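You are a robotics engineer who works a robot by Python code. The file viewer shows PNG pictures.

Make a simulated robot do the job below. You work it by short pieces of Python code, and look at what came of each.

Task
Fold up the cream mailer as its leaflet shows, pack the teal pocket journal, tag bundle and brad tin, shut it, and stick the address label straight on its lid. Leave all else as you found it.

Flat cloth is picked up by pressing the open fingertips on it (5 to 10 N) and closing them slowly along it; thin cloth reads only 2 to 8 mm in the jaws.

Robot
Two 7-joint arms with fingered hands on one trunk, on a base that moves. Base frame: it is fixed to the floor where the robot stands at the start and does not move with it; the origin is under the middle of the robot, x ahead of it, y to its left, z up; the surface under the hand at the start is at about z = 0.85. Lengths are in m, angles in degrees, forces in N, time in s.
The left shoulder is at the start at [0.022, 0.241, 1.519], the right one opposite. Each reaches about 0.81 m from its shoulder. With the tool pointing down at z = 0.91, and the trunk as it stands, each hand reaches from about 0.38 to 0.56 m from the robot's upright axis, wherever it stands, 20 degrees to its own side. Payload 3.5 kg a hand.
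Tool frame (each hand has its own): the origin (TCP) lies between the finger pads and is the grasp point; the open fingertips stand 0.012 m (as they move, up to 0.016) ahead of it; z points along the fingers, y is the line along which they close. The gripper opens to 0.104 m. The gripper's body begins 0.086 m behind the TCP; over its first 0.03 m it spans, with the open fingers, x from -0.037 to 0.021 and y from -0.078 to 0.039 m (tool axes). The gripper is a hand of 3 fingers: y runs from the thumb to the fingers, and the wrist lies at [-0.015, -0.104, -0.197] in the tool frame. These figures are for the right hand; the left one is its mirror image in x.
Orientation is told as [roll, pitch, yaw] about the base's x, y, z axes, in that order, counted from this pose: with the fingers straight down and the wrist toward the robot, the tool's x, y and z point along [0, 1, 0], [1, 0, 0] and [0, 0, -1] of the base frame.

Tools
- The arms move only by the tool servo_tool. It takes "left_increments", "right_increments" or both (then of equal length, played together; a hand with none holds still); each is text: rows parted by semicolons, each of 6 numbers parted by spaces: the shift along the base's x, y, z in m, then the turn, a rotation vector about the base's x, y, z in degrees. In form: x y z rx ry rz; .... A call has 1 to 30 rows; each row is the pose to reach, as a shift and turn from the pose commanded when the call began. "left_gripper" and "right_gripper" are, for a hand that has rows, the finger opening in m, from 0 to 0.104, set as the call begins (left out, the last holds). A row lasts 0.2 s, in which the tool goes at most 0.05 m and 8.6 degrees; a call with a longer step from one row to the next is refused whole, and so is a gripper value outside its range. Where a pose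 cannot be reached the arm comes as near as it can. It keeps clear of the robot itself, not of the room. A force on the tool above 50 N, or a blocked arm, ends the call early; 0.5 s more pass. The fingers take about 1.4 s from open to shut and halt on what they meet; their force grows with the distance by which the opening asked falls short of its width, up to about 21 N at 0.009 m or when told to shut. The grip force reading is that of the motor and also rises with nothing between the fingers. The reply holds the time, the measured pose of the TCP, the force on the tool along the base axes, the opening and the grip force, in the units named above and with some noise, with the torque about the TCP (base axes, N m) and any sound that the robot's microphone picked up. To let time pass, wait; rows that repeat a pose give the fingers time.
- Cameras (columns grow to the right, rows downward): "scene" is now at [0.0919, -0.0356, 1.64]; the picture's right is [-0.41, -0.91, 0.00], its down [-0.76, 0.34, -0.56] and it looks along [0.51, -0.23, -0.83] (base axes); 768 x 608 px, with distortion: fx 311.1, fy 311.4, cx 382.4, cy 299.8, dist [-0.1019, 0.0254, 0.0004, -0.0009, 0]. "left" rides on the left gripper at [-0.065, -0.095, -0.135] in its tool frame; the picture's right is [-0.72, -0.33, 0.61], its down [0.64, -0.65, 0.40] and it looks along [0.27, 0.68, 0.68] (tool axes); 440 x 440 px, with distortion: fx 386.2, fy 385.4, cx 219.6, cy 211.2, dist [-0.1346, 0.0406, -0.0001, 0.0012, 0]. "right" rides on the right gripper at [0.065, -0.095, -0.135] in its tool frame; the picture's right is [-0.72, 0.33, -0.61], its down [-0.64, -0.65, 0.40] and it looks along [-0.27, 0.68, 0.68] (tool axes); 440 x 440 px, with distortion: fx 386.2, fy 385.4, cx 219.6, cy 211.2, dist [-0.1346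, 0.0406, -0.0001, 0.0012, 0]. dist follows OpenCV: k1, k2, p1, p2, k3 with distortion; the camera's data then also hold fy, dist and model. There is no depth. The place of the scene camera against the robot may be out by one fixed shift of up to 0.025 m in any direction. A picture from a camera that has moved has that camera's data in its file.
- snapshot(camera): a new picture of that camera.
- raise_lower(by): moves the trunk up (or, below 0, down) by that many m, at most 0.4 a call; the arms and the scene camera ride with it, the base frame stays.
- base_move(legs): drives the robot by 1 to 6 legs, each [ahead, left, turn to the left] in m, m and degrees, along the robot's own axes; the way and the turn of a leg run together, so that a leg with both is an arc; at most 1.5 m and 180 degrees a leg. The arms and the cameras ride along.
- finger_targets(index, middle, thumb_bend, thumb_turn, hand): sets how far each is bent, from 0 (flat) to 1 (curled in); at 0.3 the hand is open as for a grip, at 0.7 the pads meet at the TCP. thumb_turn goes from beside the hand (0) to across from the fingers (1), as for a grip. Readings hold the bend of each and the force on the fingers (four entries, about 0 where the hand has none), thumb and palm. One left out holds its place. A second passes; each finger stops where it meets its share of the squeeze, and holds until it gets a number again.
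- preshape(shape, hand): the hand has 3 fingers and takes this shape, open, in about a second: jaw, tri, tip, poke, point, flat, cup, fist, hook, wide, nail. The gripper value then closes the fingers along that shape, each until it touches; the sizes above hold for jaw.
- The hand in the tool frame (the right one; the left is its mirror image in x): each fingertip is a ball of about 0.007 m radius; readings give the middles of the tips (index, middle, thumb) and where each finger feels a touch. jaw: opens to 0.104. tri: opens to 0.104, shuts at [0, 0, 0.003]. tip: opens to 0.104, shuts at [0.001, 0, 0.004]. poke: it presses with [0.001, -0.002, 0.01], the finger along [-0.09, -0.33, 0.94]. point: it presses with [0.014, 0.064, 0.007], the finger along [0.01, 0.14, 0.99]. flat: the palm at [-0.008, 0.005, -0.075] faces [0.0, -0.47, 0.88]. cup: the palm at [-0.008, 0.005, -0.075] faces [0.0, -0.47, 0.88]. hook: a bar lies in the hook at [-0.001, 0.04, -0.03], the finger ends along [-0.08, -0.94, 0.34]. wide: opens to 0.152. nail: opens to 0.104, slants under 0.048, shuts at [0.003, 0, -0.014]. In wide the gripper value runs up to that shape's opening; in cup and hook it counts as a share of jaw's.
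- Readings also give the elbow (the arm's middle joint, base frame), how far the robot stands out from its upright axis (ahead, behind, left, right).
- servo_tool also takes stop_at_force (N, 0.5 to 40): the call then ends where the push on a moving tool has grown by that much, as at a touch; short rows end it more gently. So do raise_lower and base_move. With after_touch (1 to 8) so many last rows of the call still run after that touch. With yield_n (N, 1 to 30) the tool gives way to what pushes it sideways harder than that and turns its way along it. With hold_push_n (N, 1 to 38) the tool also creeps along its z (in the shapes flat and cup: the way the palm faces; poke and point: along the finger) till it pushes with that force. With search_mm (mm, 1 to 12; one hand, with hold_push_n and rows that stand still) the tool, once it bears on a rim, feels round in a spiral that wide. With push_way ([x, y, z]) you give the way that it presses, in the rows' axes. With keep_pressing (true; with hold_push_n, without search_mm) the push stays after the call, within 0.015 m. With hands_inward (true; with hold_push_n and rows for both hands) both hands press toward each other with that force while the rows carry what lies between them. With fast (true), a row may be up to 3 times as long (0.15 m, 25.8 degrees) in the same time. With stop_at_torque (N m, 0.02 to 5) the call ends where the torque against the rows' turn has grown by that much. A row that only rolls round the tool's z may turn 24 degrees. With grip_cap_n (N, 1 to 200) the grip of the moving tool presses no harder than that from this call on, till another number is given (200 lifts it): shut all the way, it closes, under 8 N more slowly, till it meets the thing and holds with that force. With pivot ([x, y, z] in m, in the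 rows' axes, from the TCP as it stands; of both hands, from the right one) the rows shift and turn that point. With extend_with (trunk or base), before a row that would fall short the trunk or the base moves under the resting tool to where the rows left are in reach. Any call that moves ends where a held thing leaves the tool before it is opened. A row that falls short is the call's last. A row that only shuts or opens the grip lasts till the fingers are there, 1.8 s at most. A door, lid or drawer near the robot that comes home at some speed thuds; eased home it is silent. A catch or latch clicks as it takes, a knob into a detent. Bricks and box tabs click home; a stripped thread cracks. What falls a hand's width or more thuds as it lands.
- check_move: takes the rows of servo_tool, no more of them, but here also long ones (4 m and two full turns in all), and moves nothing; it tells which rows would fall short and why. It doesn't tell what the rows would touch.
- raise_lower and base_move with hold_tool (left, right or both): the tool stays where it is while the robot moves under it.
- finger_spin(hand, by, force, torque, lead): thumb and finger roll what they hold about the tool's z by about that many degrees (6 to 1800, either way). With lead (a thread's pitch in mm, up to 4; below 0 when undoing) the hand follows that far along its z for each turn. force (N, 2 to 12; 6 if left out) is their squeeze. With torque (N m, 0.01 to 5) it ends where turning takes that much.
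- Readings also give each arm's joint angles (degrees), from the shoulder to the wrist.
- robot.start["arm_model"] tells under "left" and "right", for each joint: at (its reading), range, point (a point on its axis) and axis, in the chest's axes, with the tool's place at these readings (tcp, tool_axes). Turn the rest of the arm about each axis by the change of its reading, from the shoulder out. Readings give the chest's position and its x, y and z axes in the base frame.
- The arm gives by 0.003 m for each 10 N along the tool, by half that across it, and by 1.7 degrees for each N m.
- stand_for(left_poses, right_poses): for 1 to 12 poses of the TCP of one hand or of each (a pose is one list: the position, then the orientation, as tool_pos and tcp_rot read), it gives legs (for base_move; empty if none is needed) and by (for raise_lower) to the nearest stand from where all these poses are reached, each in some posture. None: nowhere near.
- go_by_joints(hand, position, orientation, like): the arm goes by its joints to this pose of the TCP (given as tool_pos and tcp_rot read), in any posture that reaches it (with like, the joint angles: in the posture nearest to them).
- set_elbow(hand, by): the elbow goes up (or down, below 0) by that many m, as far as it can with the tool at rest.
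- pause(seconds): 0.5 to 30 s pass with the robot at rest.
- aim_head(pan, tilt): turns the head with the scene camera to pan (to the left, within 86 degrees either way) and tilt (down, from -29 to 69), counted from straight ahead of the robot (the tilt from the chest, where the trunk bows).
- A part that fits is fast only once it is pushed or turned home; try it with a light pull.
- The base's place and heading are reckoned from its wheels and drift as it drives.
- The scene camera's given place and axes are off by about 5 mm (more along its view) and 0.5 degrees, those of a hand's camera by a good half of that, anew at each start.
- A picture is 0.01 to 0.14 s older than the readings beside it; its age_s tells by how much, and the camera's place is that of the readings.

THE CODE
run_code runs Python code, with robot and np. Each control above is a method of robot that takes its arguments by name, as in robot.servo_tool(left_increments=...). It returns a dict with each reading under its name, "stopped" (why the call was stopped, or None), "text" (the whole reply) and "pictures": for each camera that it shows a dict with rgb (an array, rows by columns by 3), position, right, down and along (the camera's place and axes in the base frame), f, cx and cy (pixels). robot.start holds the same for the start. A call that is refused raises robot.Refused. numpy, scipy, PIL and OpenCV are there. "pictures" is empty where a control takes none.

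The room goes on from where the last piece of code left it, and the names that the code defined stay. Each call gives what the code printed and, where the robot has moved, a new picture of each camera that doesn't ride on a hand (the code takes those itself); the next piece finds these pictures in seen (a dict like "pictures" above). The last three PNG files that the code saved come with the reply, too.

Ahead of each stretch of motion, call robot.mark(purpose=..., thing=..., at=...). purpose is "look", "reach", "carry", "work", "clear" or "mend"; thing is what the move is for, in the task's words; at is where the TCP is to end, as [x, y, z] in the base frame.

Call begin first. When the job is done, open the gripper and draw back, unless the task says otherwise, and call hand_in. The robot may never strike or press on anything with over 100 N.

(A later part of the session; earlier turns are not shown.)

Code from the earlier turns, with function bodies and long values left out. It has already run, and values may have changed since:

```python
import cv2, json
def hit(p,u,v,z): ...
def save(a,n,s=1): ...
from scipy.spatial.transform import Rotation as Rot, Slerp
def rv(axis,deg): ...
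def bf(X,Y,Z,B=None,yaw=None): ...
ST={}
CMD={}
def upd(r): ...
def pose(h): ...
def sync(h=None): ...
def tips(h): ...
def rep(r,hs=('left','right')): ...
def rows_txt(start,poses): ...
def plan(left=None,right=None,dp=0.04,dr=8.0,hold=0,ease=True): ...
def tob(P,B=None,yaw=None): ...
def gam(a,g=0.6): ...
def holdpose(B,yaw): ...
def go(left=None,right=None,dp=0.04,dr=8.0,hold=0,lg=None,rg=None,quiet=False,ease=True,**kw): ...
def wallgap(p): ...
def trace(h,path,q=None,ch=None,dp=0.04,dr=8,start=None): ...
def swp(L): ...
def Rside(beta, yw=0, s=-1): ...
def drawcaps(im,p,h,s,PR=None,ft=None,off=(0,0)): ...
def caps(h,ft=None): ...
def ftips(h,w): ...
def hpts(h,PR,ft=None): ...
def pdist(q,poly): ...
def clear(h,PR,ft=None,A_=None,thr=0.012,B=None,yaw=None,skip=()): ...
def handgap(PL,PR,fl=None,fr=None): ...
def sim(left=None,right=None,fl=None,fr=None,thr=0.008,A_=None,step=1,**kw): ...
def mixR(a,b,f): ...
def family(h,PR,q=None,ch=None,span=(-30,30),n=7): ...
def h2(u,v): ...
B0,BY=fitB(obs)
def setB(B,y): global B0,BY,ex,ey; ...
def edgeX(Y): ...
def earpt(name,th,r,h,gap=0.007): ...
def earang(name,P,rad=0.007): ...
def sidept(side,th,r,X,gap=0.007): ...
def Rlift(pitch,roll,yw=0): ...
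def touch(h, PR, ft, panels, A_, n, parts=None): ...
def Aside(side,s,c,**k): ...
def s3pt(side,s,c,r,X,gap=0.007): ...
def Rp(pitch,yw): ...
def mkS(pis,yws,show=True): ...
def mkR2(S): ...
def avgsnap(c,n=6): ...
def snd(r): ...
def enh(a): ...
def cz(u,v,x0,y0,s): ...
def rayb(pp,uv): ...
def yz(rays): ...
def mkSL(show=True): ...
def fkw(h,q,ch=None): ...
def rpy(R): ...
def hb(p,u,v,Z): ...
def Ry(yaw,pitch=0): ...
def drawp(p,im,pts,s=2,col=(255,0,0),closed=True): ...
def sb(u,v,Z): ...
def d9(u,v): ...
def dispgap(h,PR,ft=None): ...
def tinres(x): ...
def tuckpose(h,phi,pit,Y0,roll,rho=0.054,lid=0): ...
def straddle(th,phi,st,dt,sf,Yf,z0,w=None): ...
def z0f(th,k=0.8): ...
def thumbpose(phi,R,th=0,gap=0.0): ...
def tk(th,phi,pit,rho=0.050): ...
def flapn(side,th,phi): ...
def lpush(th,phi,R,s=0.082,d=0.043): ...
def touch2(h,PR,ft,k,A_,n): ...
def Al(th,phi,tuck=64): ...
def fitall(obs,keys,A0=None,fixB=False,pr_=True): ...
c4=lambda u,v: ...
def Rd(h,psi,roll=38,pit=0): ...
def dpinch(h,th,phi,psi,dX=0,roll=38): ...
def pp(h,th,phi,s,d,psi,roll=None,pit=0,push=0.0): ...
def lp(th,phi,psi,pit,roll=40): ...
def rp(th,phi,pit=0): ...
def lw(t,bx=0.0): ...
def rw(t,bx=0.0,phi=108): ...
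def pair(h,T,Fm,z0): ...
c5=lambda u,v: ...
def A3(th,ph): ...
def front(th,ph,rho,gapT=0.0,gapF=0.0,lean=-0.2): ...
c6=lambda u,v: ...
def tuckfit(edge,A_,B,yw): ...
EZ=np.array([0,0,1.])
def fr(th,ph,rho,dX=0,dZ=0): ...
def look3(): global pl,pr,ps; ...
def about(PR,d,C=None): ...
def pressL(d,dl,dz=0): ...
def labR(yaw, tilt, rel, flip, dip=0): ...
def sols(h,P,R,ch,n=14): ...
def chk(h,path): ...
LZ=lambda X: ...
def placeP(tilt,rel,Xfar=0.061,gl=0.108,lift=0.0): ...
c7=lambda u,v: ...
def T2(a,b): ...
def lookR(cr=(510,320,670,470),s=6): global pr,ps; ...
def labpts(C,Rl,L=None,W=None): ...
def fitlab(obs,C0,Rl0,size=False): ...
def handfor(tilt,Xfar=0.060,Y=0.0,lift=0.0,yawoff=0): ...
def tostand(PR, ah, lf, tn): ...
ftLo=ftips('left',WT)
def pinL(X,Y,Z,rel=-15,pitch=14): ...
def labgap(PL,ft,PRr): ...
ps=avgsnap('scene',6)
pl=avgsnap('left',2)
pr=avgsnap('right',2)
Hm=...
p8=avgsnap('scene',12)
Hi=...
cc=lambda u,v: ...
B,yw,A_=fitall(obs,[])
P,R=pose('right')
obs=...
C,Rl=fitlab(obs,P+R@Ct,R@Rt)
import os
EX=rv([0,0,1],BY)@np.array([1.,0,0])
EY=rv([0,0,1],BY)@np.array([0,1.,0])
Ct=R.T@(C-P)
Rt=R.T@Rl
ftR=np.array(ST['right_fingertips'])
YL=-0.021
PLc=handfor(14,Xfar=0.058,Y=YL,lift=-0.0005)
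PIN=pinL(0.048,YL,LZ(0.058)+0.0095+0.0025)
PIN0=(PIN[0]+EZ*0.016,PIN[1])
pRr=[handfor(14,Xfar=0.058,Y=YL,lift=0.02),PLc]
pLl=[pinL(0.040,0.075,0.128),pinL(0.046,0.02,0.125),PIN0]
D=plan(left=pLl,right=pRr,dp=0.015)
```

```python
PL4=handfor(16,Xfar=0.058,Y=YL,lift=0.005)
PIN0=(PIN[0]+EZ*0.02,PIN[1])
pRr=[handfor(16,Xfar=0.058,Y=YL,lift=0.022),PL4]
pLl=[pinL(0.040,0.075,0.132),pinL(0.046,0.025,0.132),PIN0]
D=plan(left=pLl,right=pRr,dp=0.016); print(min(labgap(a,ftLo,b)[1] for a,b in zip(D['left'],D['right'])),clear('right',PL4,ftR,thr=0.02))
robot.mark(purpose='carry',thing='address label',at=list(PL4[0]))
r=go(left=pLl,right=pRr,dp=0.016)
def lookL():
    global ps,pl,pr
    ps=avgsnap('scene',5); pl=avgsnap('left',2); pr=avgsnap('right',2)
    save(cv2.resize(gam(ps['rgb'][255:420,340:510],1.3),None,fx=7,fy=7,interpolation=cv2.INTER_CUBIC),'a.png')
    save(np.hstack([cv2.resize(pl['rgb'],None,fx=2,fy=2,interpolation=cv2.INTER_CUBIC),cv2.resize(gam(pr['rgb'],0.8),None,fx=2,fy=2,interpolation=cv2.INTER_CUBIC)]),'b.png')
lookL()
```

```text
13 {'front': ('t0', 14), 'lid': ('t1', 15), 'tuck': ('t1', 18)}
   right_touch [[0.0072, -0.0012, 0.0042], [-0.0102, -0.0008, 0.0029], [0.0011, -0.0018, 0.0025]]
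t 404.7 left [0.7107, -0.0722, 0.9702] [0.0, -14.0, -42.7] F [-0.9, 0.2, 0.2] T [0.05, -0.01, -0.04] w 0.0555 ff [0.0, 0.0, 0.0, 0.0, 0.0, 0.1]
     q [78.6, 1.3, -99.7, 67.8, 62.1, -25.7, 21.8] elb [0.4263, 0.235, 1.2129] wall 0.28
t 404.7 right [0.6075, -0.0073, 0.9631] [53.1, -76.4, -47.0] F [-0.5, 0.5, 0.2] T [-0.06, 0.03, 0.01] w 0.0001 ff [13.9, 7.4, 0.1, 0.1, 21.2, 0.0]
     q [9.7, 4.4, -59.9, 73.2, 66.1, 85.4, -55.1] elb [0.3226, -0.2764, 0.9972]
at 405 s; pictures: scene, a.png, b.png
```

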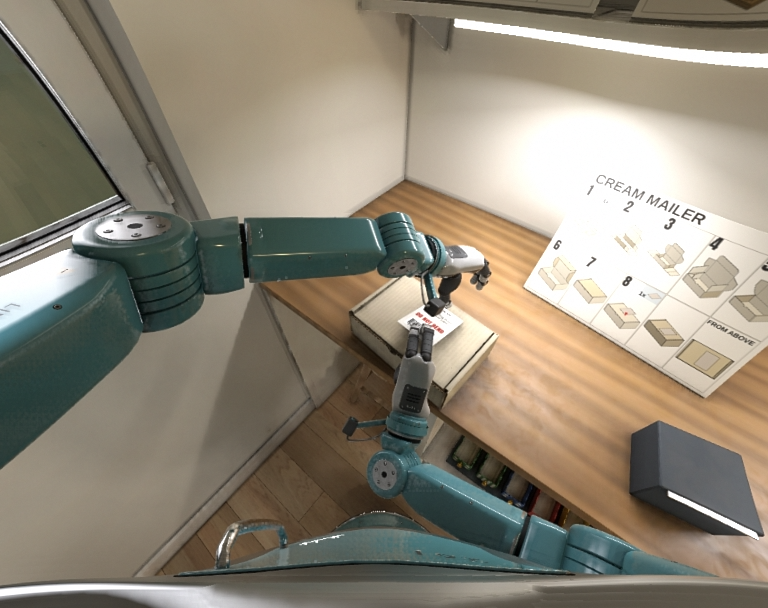

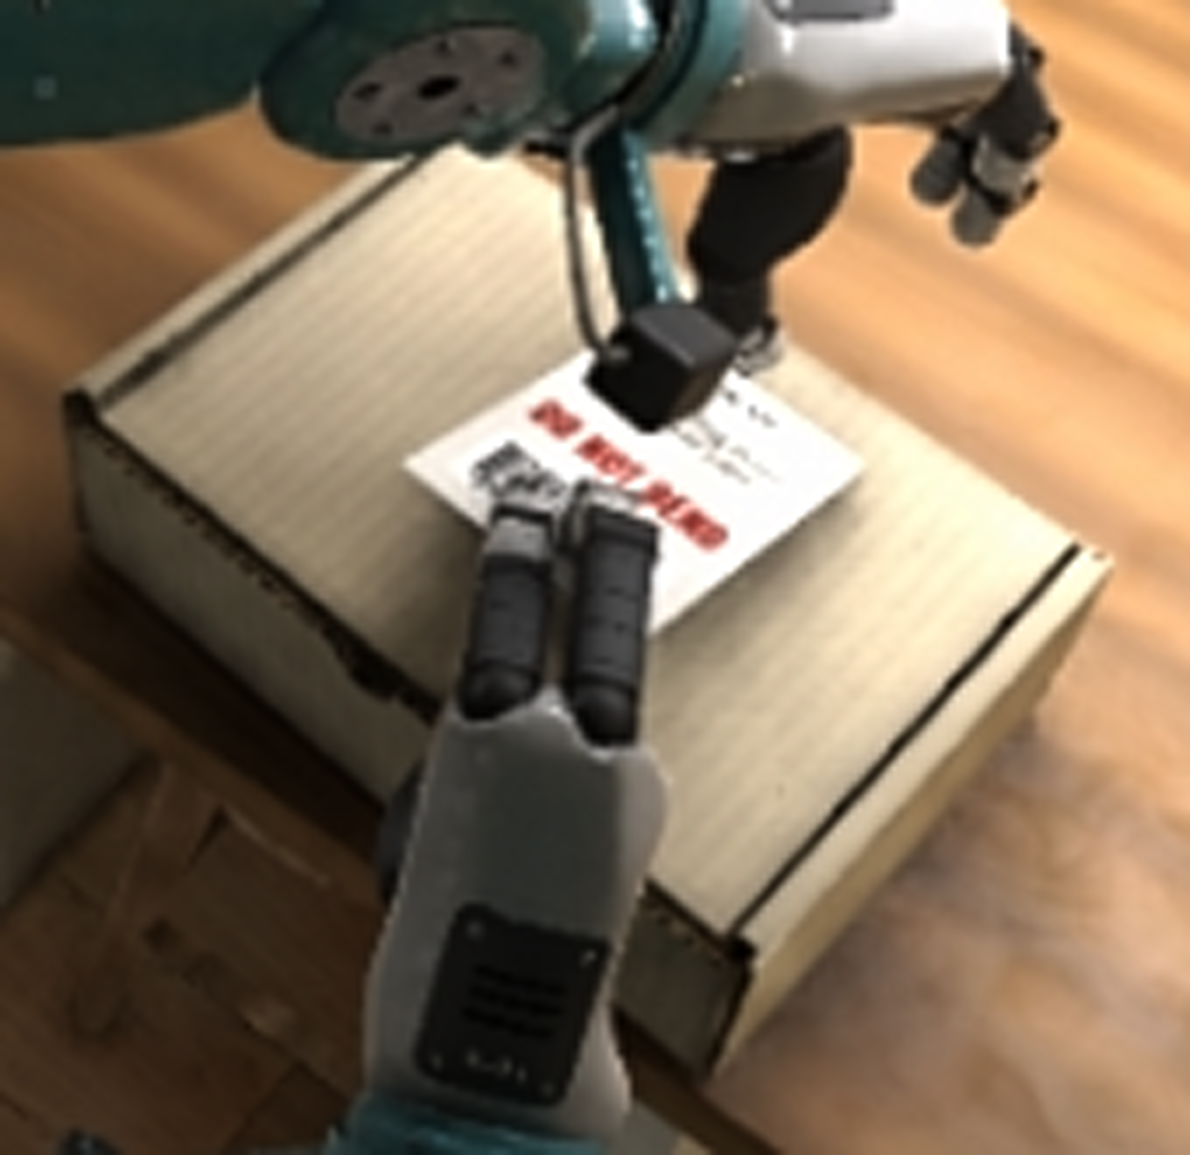

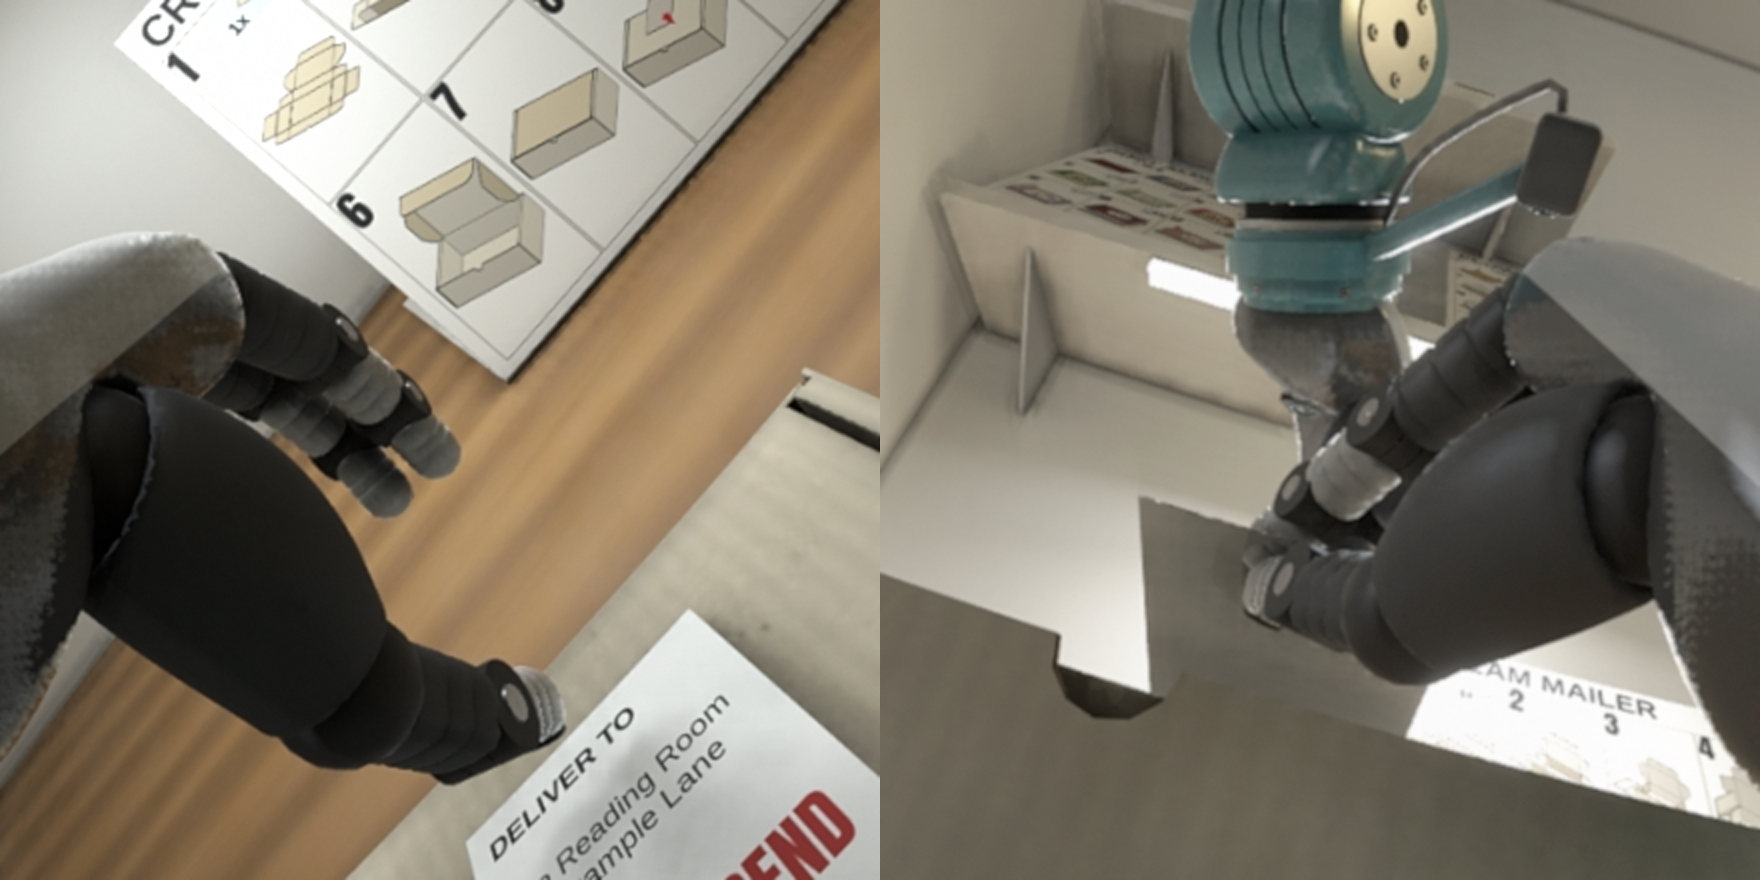

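```python
P,R=pose('right')
obs=[(ps,1,cc(866,465)),(ps,3,cc(403,465)),(pr,3,h2(1141,497)),(pl,0,h2(467,841)),(pl,1,h2(688,609))]
C,Rl=fitlab(obs,P+R@Ct,R@Rt)
print(tob(C),Rot.from_matrix(rv([0,0,1],-BY)@Rl).as_euler('xyz',degrees=True)); print(tob(labpts(C,Rl)).round(4))
for uv in [(350,874),(430,788),(580,630),(700,499),(786,405)]: print('back edge',hb(pl,*uv,0.0765))
for uv in [(790,405),(878,452)]: print('lid right edge',hb(pl,*uv,0.076))
for z in (0.077,0.080,0.083): print(z,hb(pl,467,841,z),hb(pl,688,609,z),hb(pl,879,775,z+0.012))
print(tob(tips('left')).round(4))
```

```text
res [ 1.7 -0.2  1.5  0.3 -0.4 -0.2 -0.2  0.3  0.2  0.1] size 0.114 0.075
[ 0.00226336 -0.02080066  0.09816081] [ 0.74588831 16.05877509 -0.0210281 ]
[[ 0.0572  0.0167  0.0829]
 [ 0.0569 -0.0583  0.0819]
 [-0.0527 -0.0583  0.1135]
 [-0.0524  0.0167  0.1144]]
back edge [0.0824 0.0569 0.0765]
back edge [0.0829 0.0231 0.0765]
back edge [ 0.082  -0.0356  0.0765]
back edge [ 0.0811 -0.081   0.0765]
back edge [ 0.0798 -0.1132  0.0765]
lid right edge [ 0.0792 -0.1138  0.076 ]
lid right edge [ 0.0505 -0.1126  0.076 ]
0.077 [0.0619 0.0197 0.077 ] [ 0.0609 -0.0582  0.077 ] [ 0.0003 -0.0592  0.089 ]
0.08 [0.0595 0.0181 0.08  ] [ 0.0585 -0.0583  0.08  ] [-0.001  -0.0593  0.092 ]
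0.083 [0.0571 0.0165 0.083 ] [ 0.0562 -0.0583  0.083 ] [-0.0022 -0.0593  0.095 ]
[[ 0.11   -0.0446  0.1235]
 [ 0.116  -0.029   0.1245]
 [ 0.0461 -0.0214  0.108 ]]
at 405 s; pictures: none, as the robot has not moved
```

```python
Pr_,Rr_=CMD['right']; Pl_,Rl_=CMD['left']
tR=(Pr_-EZ*0.0065+EX*0.001,Rr_)
tL=(Pl_+EX*0.002-EZ*(0.108-0.0845),Rl_)
robot.mark(purpose='work',thing='address label',at=list(tL[0]))
r=go(left=[(Pl_+EX*0.002-EZ*0.016,Rl_),tL],right=[tR,tR] if False else [tR],dp=0.005,hold=1)
print(tob(tips('left')).round(4),tob(tips('right')).round(4))
lookL()
```

```text
left_touch [None, None, [-0.0041, -0.038, 0.0128]]
   right_touch [[0.0061, -0.002, 0.0039], [-0.0105, -0.0011, 0.0032], [0.0013, -0.0019, 0.0032]]
t 406.6 left [0.7133, -0.0741, 0.9481] [0.0, -13.9, -42.7] F [-0.1, 0.2, 5.8] T [0.09, 0.12, 0.01] w 0.0548 ff [0.1, 0.0, 0.0, 0.0, 5.2, 0.0]
     q [76.3, -0.5, -100.4, 63.5, 63.4, -23.5, 18.8] elb [0.4201, 0.2242, 1.2005] wall 0.29
t 406.6 right [0.6081, -0.0074, 0.956] [52.9, -76.5, -46.8] F [-0.2, 0.3, -1.5] T [-0.01, -0.01, 0.0] w 0.0001 ff [13.2, 8.0, 0.0, 0.0, 21.5, 0.0]
     q [9.9, 4.0, -59.8, 71.2, 65.9, 85.9, -53.7] elb [0.3224, -0.2698, 0.9972] 
[[ 0.1132 -0.0451  0.1014]
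 [ 0.1192 -0.0295  0.1023]
 [ 0.051  -0.0226  0.086 ]] [[-0.0425 -0.0124  0.1074]
 [-0.0336 -0.0279  0.106 ]
 [-0.0427 -0.0189  0.0979]]
at 407 s; pictures: scene, a.png, b.png
```

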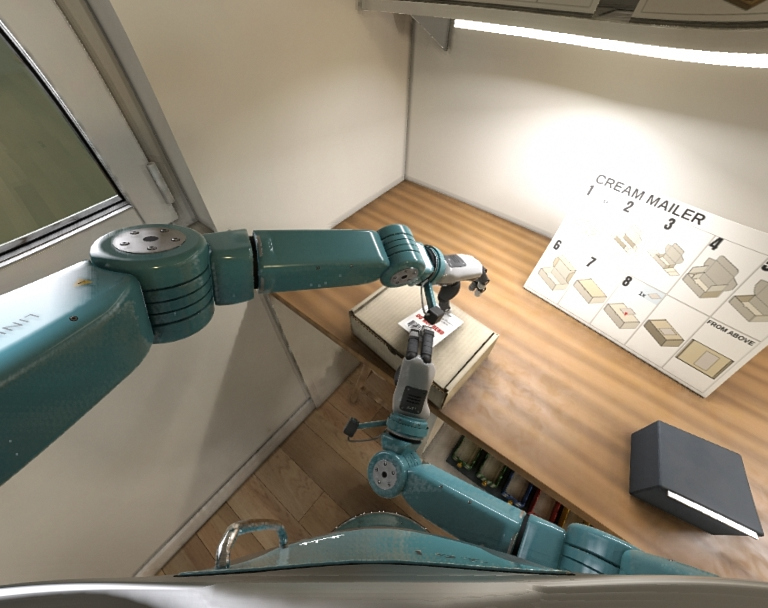

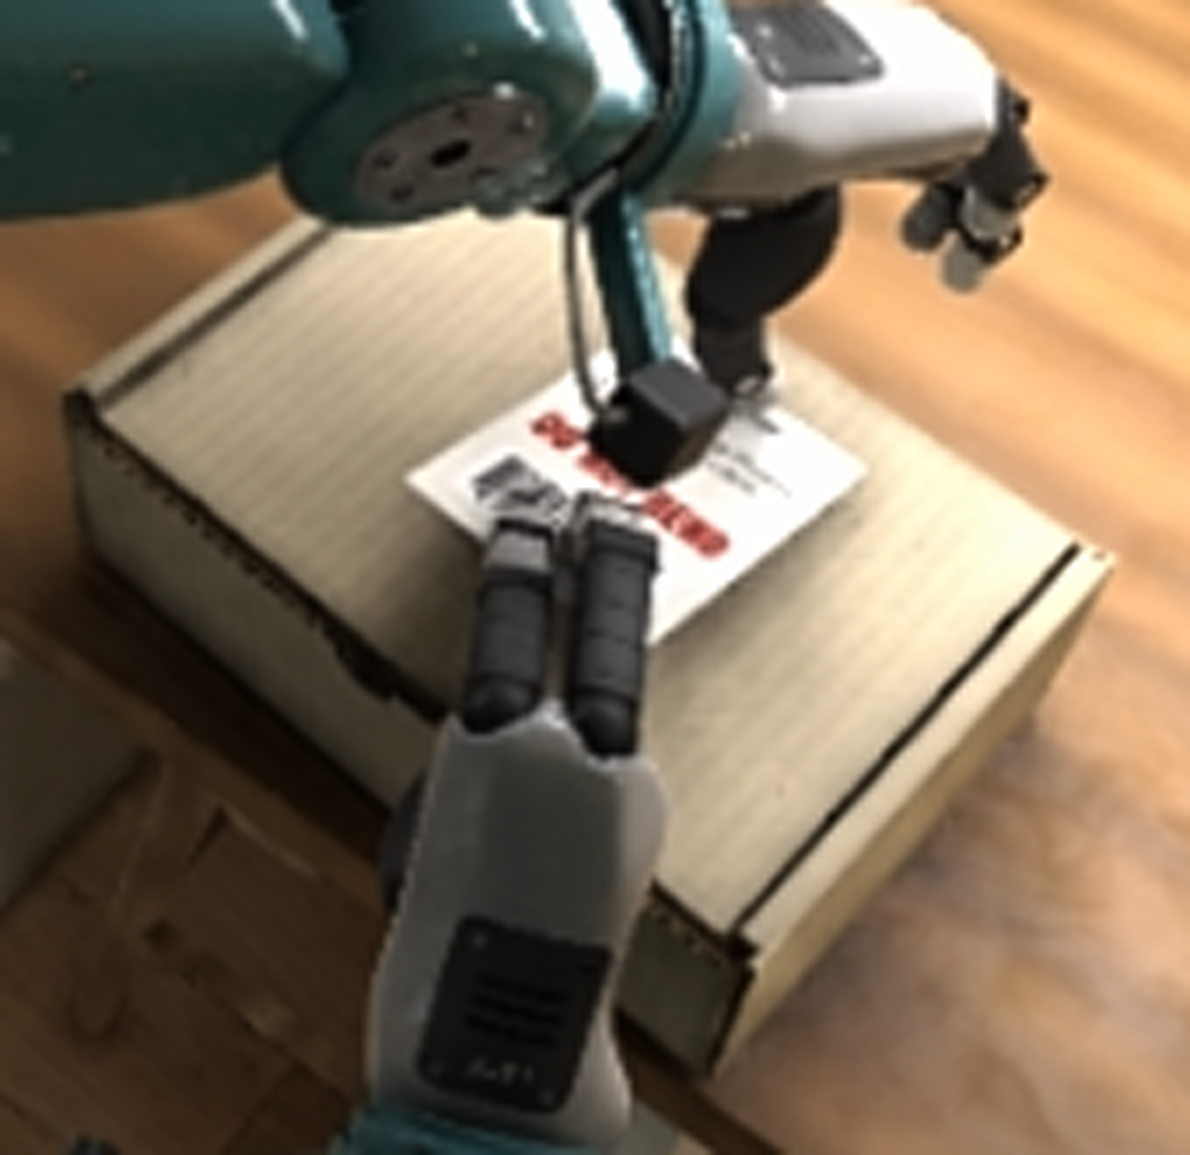

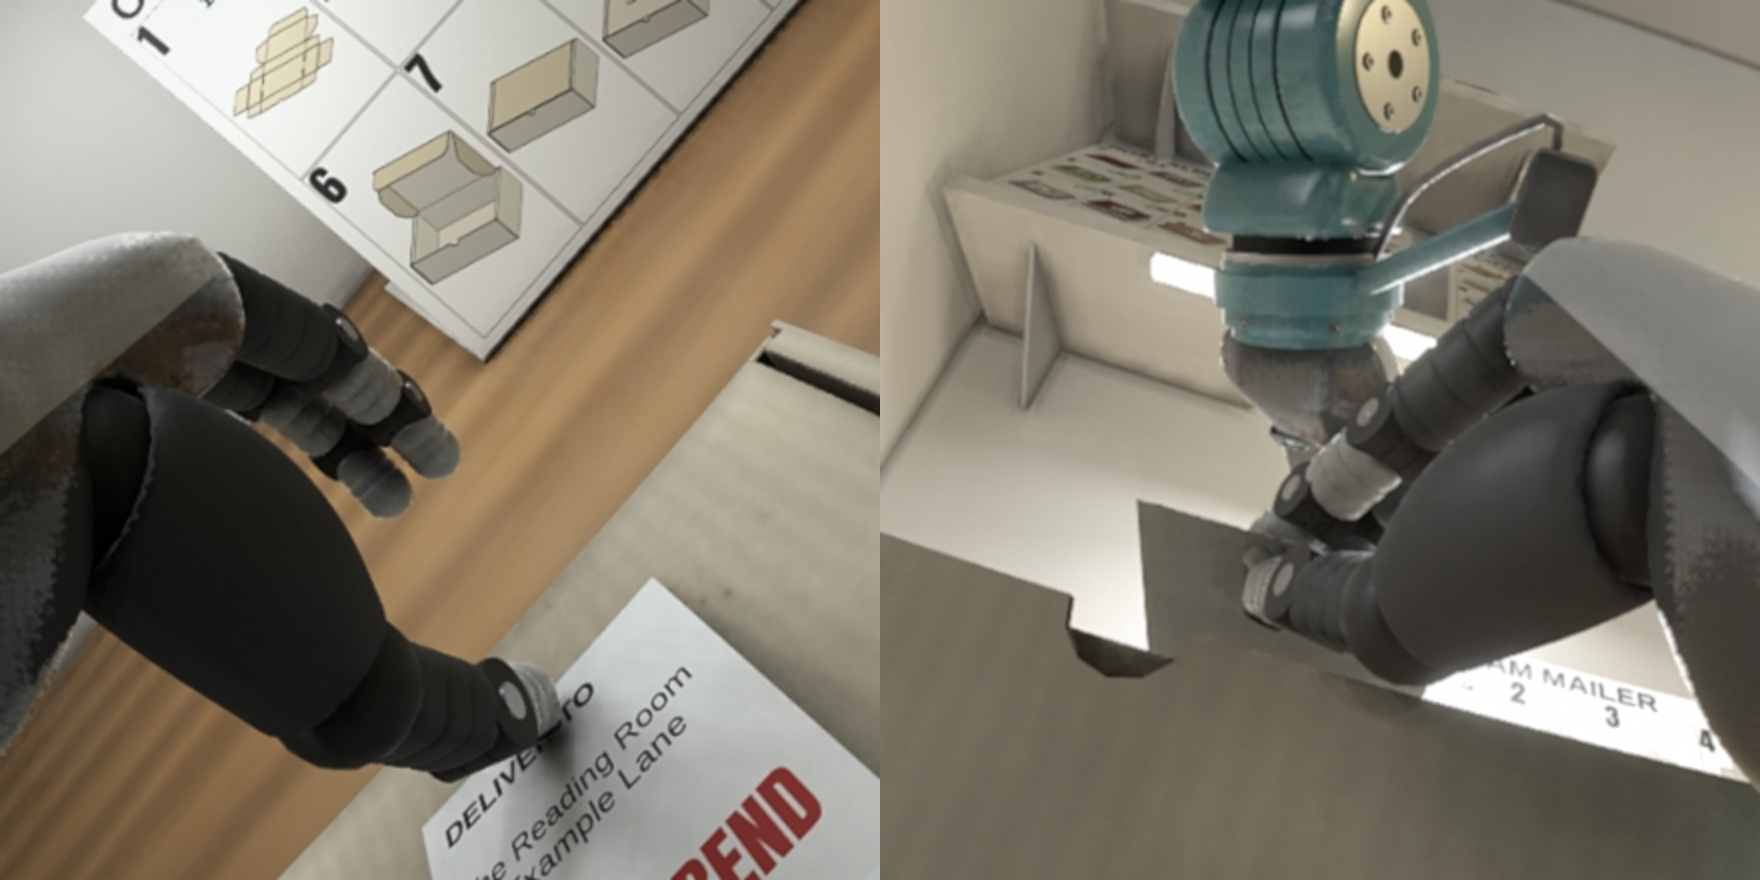

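```python
Pr_,Rr_=CMD['right']; Pl_,Rl_=CMD['left']
LOOSE=True
rowsR=[(Pr_+EZ*0.0005,Rr_),(Pr_+EZ*0.001,Rr_),(Pr_-EX*0.004+EZ*0.002,Rr_),(Pr_-EX*0.010+EZ*0.002,Rr_),(Pr_-EX*0.017+EZ*0.001,Rr_),(Pr_-EX*0.025,Rr_),(Pr_-EX*0.035,Rr_),(Pr_-EX*0.047,Rr_),(Pr_-EX*0.056,Rr_),(Pr_-EX*0.06,Rr_)]
for p in rowsR[:7]: print(clear('right',p,ftips('right',0.014),thr=0.012))
rowsL=[(Pl_-EZ*0.0012*min(1,max(0,(i-3)/3)),Rl_) for i in range(len(rowsR))]
chk('right',rowsR)
robot.mark(purpose='clear',thing='address label',at=list(rowsR[-1][0]))
r=upd(robot.servo_tool(left_increments=rows_txt(CMD['left'],rowsL),right_increments=rows_txt(CMD['right'],rowsR),right_gripper=0.014)); rep(r)
if r.get('stopped'): sync('right')
else: CMD['left']=rowsL[-1]; CMD['right']=rowsR[-1]
print(tob(tips('left')).round(4))
lookL()
```

```text
{'front': ('t0', 5), 'lid': ('t1', 4), 'tuck': ('t1', 8)}
{'front': ('t0', 5), 'lid': ('t1', 4), 'tuck': ('t1', 9)}
{'front': ('t1', 6), 'lid': ('t1', 5), 'tuck': ('t1', 8)}
{'front': ('t1', 4), 'lid': ('t1', 6), 'tuck': ('t1', 6)}
{'front': ('t1', 1), 'lid': ('t1', 5), 'tuck': ('t1', 5)}
{'front': ('t1', 1), 'lid': ('t2', 7), 'tuck': ('t2', 7)}
{'front': ('t2', 4), 'lid': ('t2', 9), 'tuck': ('t2', 9)}
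every row is in reach
right fingertips at the last pose, as now bent (base frame): [[0.559, 0.027, 0.958], [0.559, 0.01, 0.956], [0.556, 0.022, 0.948]]
t 409.7 left [0.7116, -0.0739, 0.9461] [0.0, -13.9, -42.7] F [0.4, 0.7, -0.1] T [0.03, 0.02, -0.01] w 0.0551 ff [0.0, 0.0, 0.1, 0.1, 0.0, 0.1]
     q [76.0, -0.1, -100.4, 64.0, 62.3, -23.4, 19.5] elb [0.4233, 0.2286, 1.1977] wall 0.29
t 409.7 right [0.5553, 0.0193, 0.9544] [52.9, -76.5, -46.8] F [-0.4, -0.9, 0.2] T [-0.02, 0.0, 0.01] w 0.013 ff [0.1, 0.1, 0.0, 0.0, 0.0, 0.1]
     q [7.0, -1.2, -63.8, 68.4, 62.8, 90.8, -56.5] elb [0.3001, -0.2514, 0.9973] 
[[ 0.1116 -0.0457  0.0994]
 [ 0.1176 -0.0301  0.1003]
 [ 0.049  -0.0223  0.0831]]
at 410 s; pictures: scene, a.png, b.png
```

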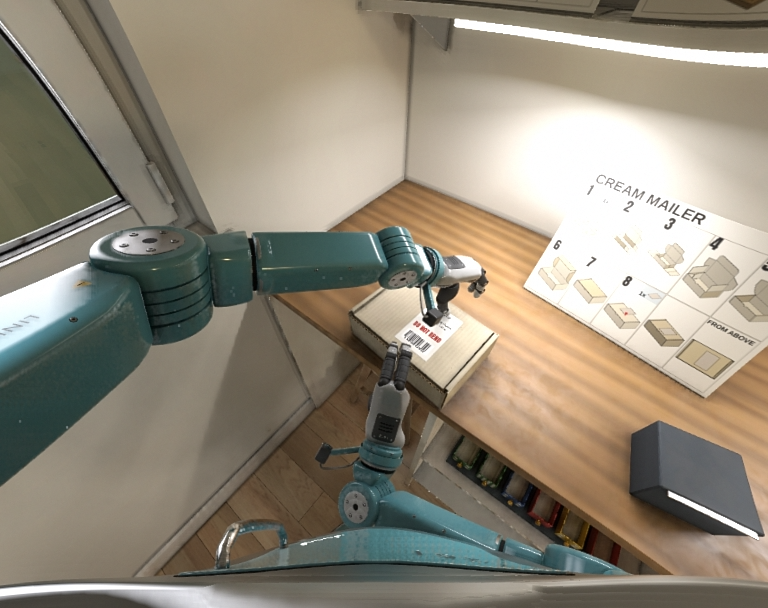

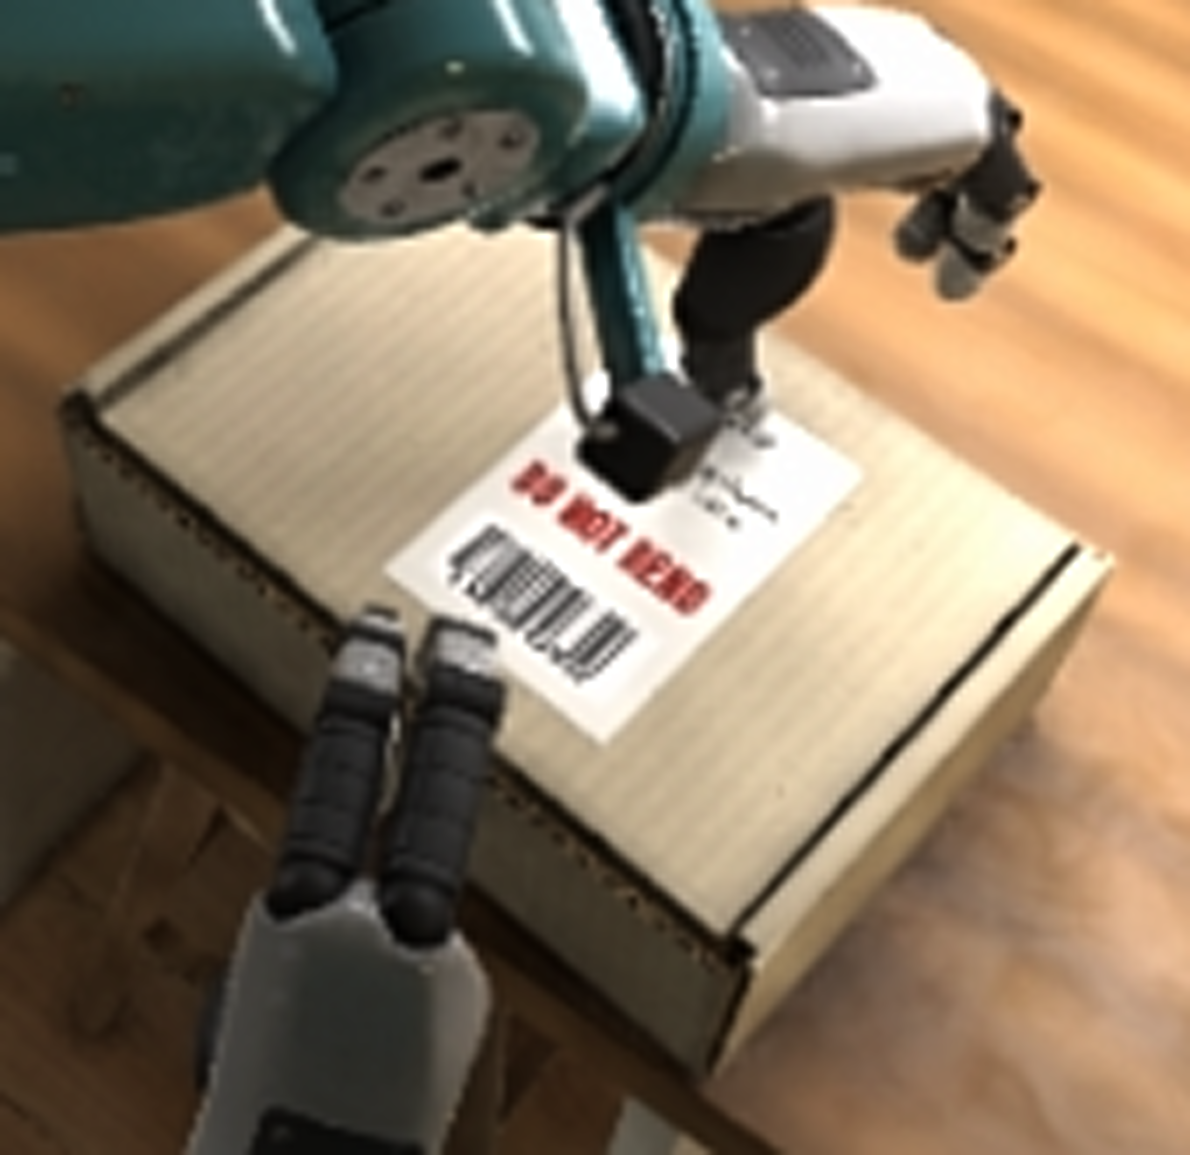

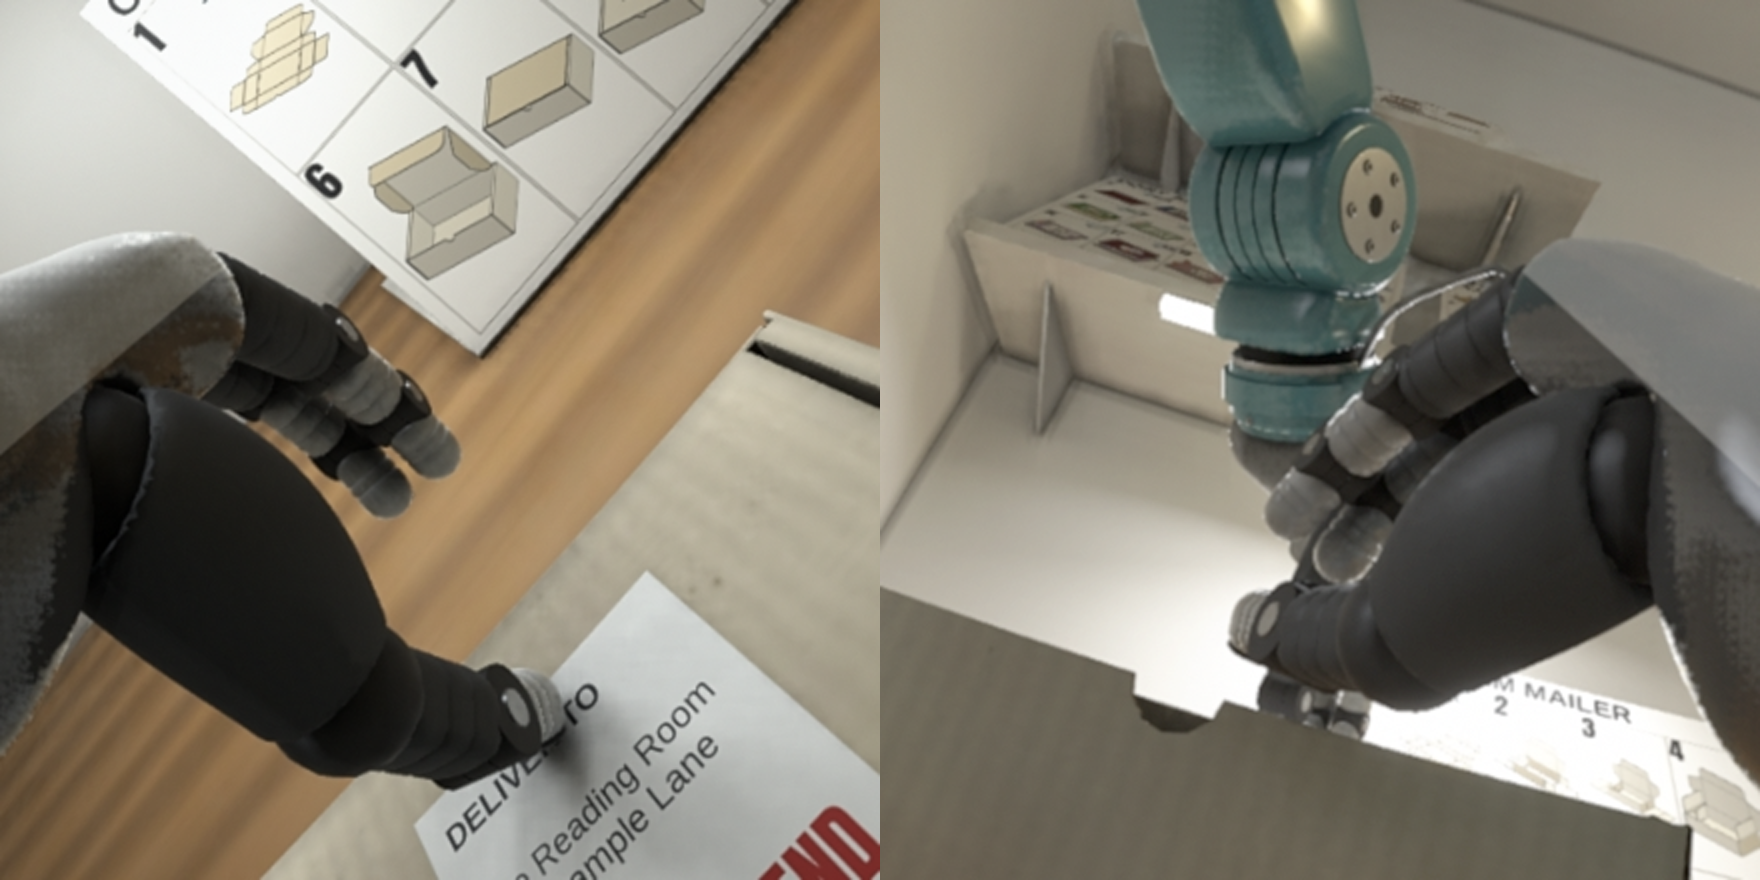

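```python
def lidpt(p,uv):
    z=0.075
    for _ in range(3): q=tob(hit(p,*uv,0.851+z)); z=LZ(q[0])
    return q
pts={'NL':lidpt(ps,cc(385,567)),'NR':lidpt(ps,cc(605,745)),'FR':lidpt(ps,cc(863,470)),'FLl':lidpt(pl,h2(415,823)),'FRl':lidpt(pl,h2(647,571)),'Rl':lidpt(pl,h2(879,773)),
'lidFL':lidpt(ps,cc(104,412)),'lidFR':lidpt(ps,cc(730,930)),'lidBR':lidpt(ps,cc(1072,545)),'bk1':lidpt(pl,h2(266,874)),'bk2':lidpt(pl,h2(745,349))}
for k,v in pts.items(): print(k,v.round(4))
ang=lambda a,b: round(float(np.degrees(np.arctan2((pts[b]-pts[a])[1],(pts[b]-pts[a])[0]))),2)
print('label right edge',ang('NR','FR'),'lid right edge',ang('lidFR','lidBR'),'label near',ang('NR','NL')-90,'lid front',ang('lidFR','lidFL')-90,'label far (hand cam)',ang('FRl','FLl')-90,'lid back (hand cam)',ang('bk2','bk1')-90)
```

```text
NL [-0.058   0.0189  0.0731]
NR [-0.0585 -0.057   0.0731]
FR [ 0.0566 -0.0549  0.0759]
FLl [0.0581 0.0186 0.076 ]
FRl [ 0.0581 -0.0576  0.076 ]
Rl [-0.0029 -0.0583  0.0745]
lidFL [-0.075   0.1106  0.0727]
lidFR [-0.0762 -0.1101  0.0727]
lidBR [ 0.0756 -0.1108  0.0764]
bk1 [0.0816 0.0655 0.0765]
bk2 [ 0.0795 -0.1119  0.0765]
label right edge 1.04 lid right edge -0.24 label near -0.4300000000000068 lid front -0.3199999999999932 label far (hand cam) 0.0 lid back (hand cam) -0.6899999999999977
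at 410 s; pictures: none, as the robot has not moved
```

```python
LCX,LCY=0.0,-0.019
def padL(rel,dz,X=LCX,Y=LCY):
    R_=Rp(0,rel); R_=rv(EY,-0.7)@R_
    return (bf(X,Y,LZ(X)+0.0005+0.0105+dz),R_)
Pr_,Rr_=CMD['right']; Pl_,Rl_=CMD['left']
RREST=(np.array([0.50,-0.26,1.06]),Ry(15,50))
pRr=[(Pr_-EY*0.07+EZ*0.035-EX*0.005,mixR(Rr_,RREST[1],0.15)),RREST]
pLl=[(Pl_+EZ*0.008-EX*0.012,mixR(Rl_,padL(0,0)[1],0.2)),padL(0,0.018,X=0.01),padL(0,0.006)]
print(np.round(rpy(RREST[1]),1),np.round(rpy(padL(0,0)[1]),1))
D=plan(left=pLl,right=pRr,dp=0.03)
for i,(a,b) in enumerate(zip(D['left'],D['right'])):
    fl=ftips('left',max(0.02,0.055-0.015*i)); fr_=ftips('right',0.04)
    print(tob(a[0]).round(3),clear('left',a,fl,thr=0.012),clear('right',b,fr_,thr=0.03),handgap(a,b,fl,fr_),dispgap('right',b,fr_)[0])
chk('left',pLl+[padL(0,0),padL(28,0),padL(-28,0)]); chk('right',pRr)
```

```text
[  0. -50.  15.] [  0.   -0.7 -27.8]
[ 0.081 -0.03   0.096] {'lid': ('t2', 1)} {'front': ('t2', 15), 'lid': ('t2', 22), 'tuck': ('t2', 22)} ('cam', 'p1', 46) ('wrist', 360)
[ 0.077 -0.03   0.099] {'lid': ('t2', 6)} {'front': ('t2', 19), 'lid': ('t2', 26), 'tuck': ('t2', 26)} ('cam', 'p1', 43) ('wrist', 349)
[ 0.07  -0.03   0.103] {'lid': ('t2', 12)} {'front': ('t2', 27)} ('cam', 'p1', 43) ('wrist', 331)
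[ 0.062 -0.028  0.103] {} {} ('cam', 'f0', 39) ('wrist', 314)
[ 0.053 -0.027  0.103] {} {} ('cam', 'f0', 38) ('wrist', 287)
[ 0.044 -0.025  0.103] {} {} ('cam', 'f0', 49) ('wrist', 263)
[ 0.035 -0.024  0.104] {} {} ('cam', 'f0', 66) ('wrist', 243)
[ 0.027 -0.022  0.104] {} {} ('cam', 'f0', 88) ('wrist', 227)
[ 0.018 -0.02   0.104] {} {} ('cam', 'f0', 112) ('wrist', 217)
[ 0.01  -0.019  0.103] {} {} ('cam', 'f0', 137) ('t1', 206)
[ 0.004 -0.019  0.097] {'lid': ('f0', 10)} {} ('cam', 'f0', 163) ('t2', 188)
[ 0.001 -0.019  0.093] {'lid': ('f0', 6)} {} ('cam', 'f0', 180) ('t2', 177)
[-0.    -0.019  0.092] {'lid': ('f1', 5)} {} ('cam', 'f0', 186) ('t2', 174)
every row is in reach
left fingertips at the last pose, as now bent (base frame): [[0.659, -0.058, 0.933], [0.674, -0.049, 0.933], [0.625, 0.003, 0.933]]
right hand would fall short: row 2 (row 2: joint 4 at its end (1 is at the shoulder); short by 0.057 m and 7.0 degrees; the last pose is in reach with the trunk moved by 0.05 m; with extend_with the robot looks for a place from which the rows are in reach)
right fingertips at the last pose, as now bent (base frame): [[0.509, -0.251, 1.068], [0.514, -0.267, 1.068], [0.492, -0.262, 1.046]]
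at 410 s; pictures: scene
```

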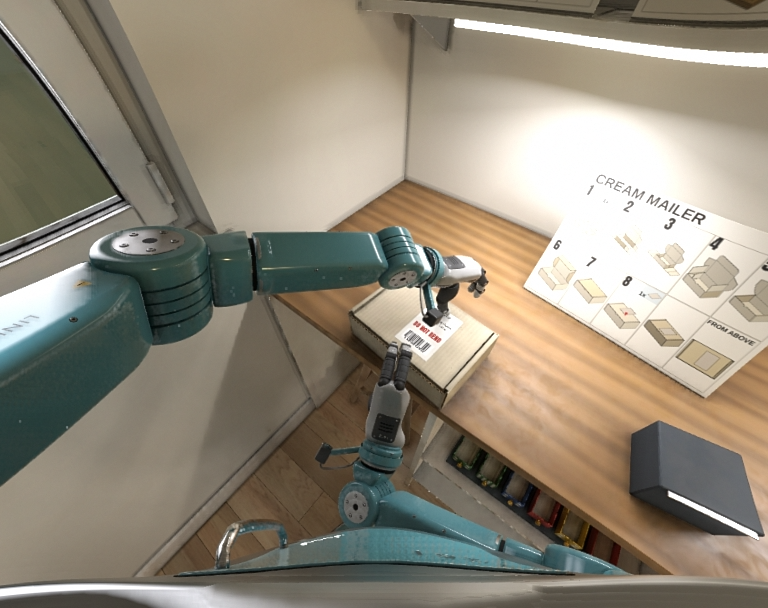

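```python
RREST=(np.array([0.555,-0.22,1.02]),Ry(15,66))
pRr=[(Pr_-EY*0.07+EZ*0.035-EX*0.005,mixR(Rr_,RREST[1],0.15)),RREST]
rc=robot.check_move(right_increments=rows_txt(CMD['right'],pRr)); print(rc['text'][:300]); assert 'every row' in rc['text']
D=plan(left=pLl,right=pRr,dp=0.03); print(min(handgap(a,b,ftips('left',0.03),ftips('right',0.04))[2] for a,b in zip(D['left'],D['right'])),[clear('right',b,ftips('right',0.04),thr=0.02) for b in D['right']])
robot.mark(purpose='reach',thing='address label',at=list(padL(0,0)[0]))
r=go(left=pLl,right=pRr,dp=0.03,lg=0.02,rg=0.04)
robot.mark(purpose='work',thing='address label',at=list(padL(0,0)[0]))
r=go(left=[padL(0,-0.010)],dp=0.003,stop_at_force=9,ease=False)
print(tob(tips('left')).round(4))
lookL()
```

```text
every row is in reach
right fingertips at the last pose, as now bent (base frame): [[0.562, -0.211, 1.031], [0.566, -0.228, 1.031], [0.551, -0.221, 1.005]]
37 [{'front': ('t2', 15)}, {'front': ('t2', 19)}, {}, {}, {}, {}, {}, {}, {}, {}, {}, {}]
t 412.5 left [0.6451, -0.0259, 0.9418] [-0.3, -0.9, -27.8] F [0.3, -0.4, 1.0] T [0.01, 0.02, -0.03] w 0.0208 ff [0.1, 0.0, 0.0, 0.0, 0.0, 0.0]
     q [76.8, 8.3, -98.6, 86.0, 45.5, -49.4, 49.1] elb [0.4121, 0.268, 1.2033] wall 0.25
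t 412.5 right [0.5545, -0.2198, 1.0206] [0.3, -66.1, 14.5] F [0.6, -0.6, 0.6] T [-0.01, -0.01, 0.02] w 0.0404 ff [0.1, 0.0, 0.1, 0.0, 0.0, 0.0]
     q [-15.6, 60.1, -54.3, 130.3, 83.1, 76.7, -64.8] elb [0.3158, -0.5377, 1.1322] 
STOPPED: stopped in row 6 (left hand): the force on the tool changed by as much as was asked; the commanded pose now lies on the row's line, as far along as the tool got
   left_touch [[-0.0105, 0.0175, 0.0114], None, [-0.004, -0.0208, 0.0118]]
t 414.2 left [0.646, -0.0273, 0.9364] [-0.4, -1.4, -27.8] F [-0.3, 0.4, 0.9] T [0.01, -0.01, 0.0] w 0.0209 ff [0.7, 0.1, 0.0, 0.1, 0.6, 0.0]
     q [75.7, 8.2, -98.6, 85.2, 44.5, -48.6, 49.0] elb [0.4117, 0.267, 1.1977] wall 0.25
[[ 0.0184 -0.0273  0.0814]
 [ 0.0184 -0.0094  0.082 ]
 [-0.0171 -0.0201  0.0816]]
at 414 s; pictures: scene, a.png, b.png
```

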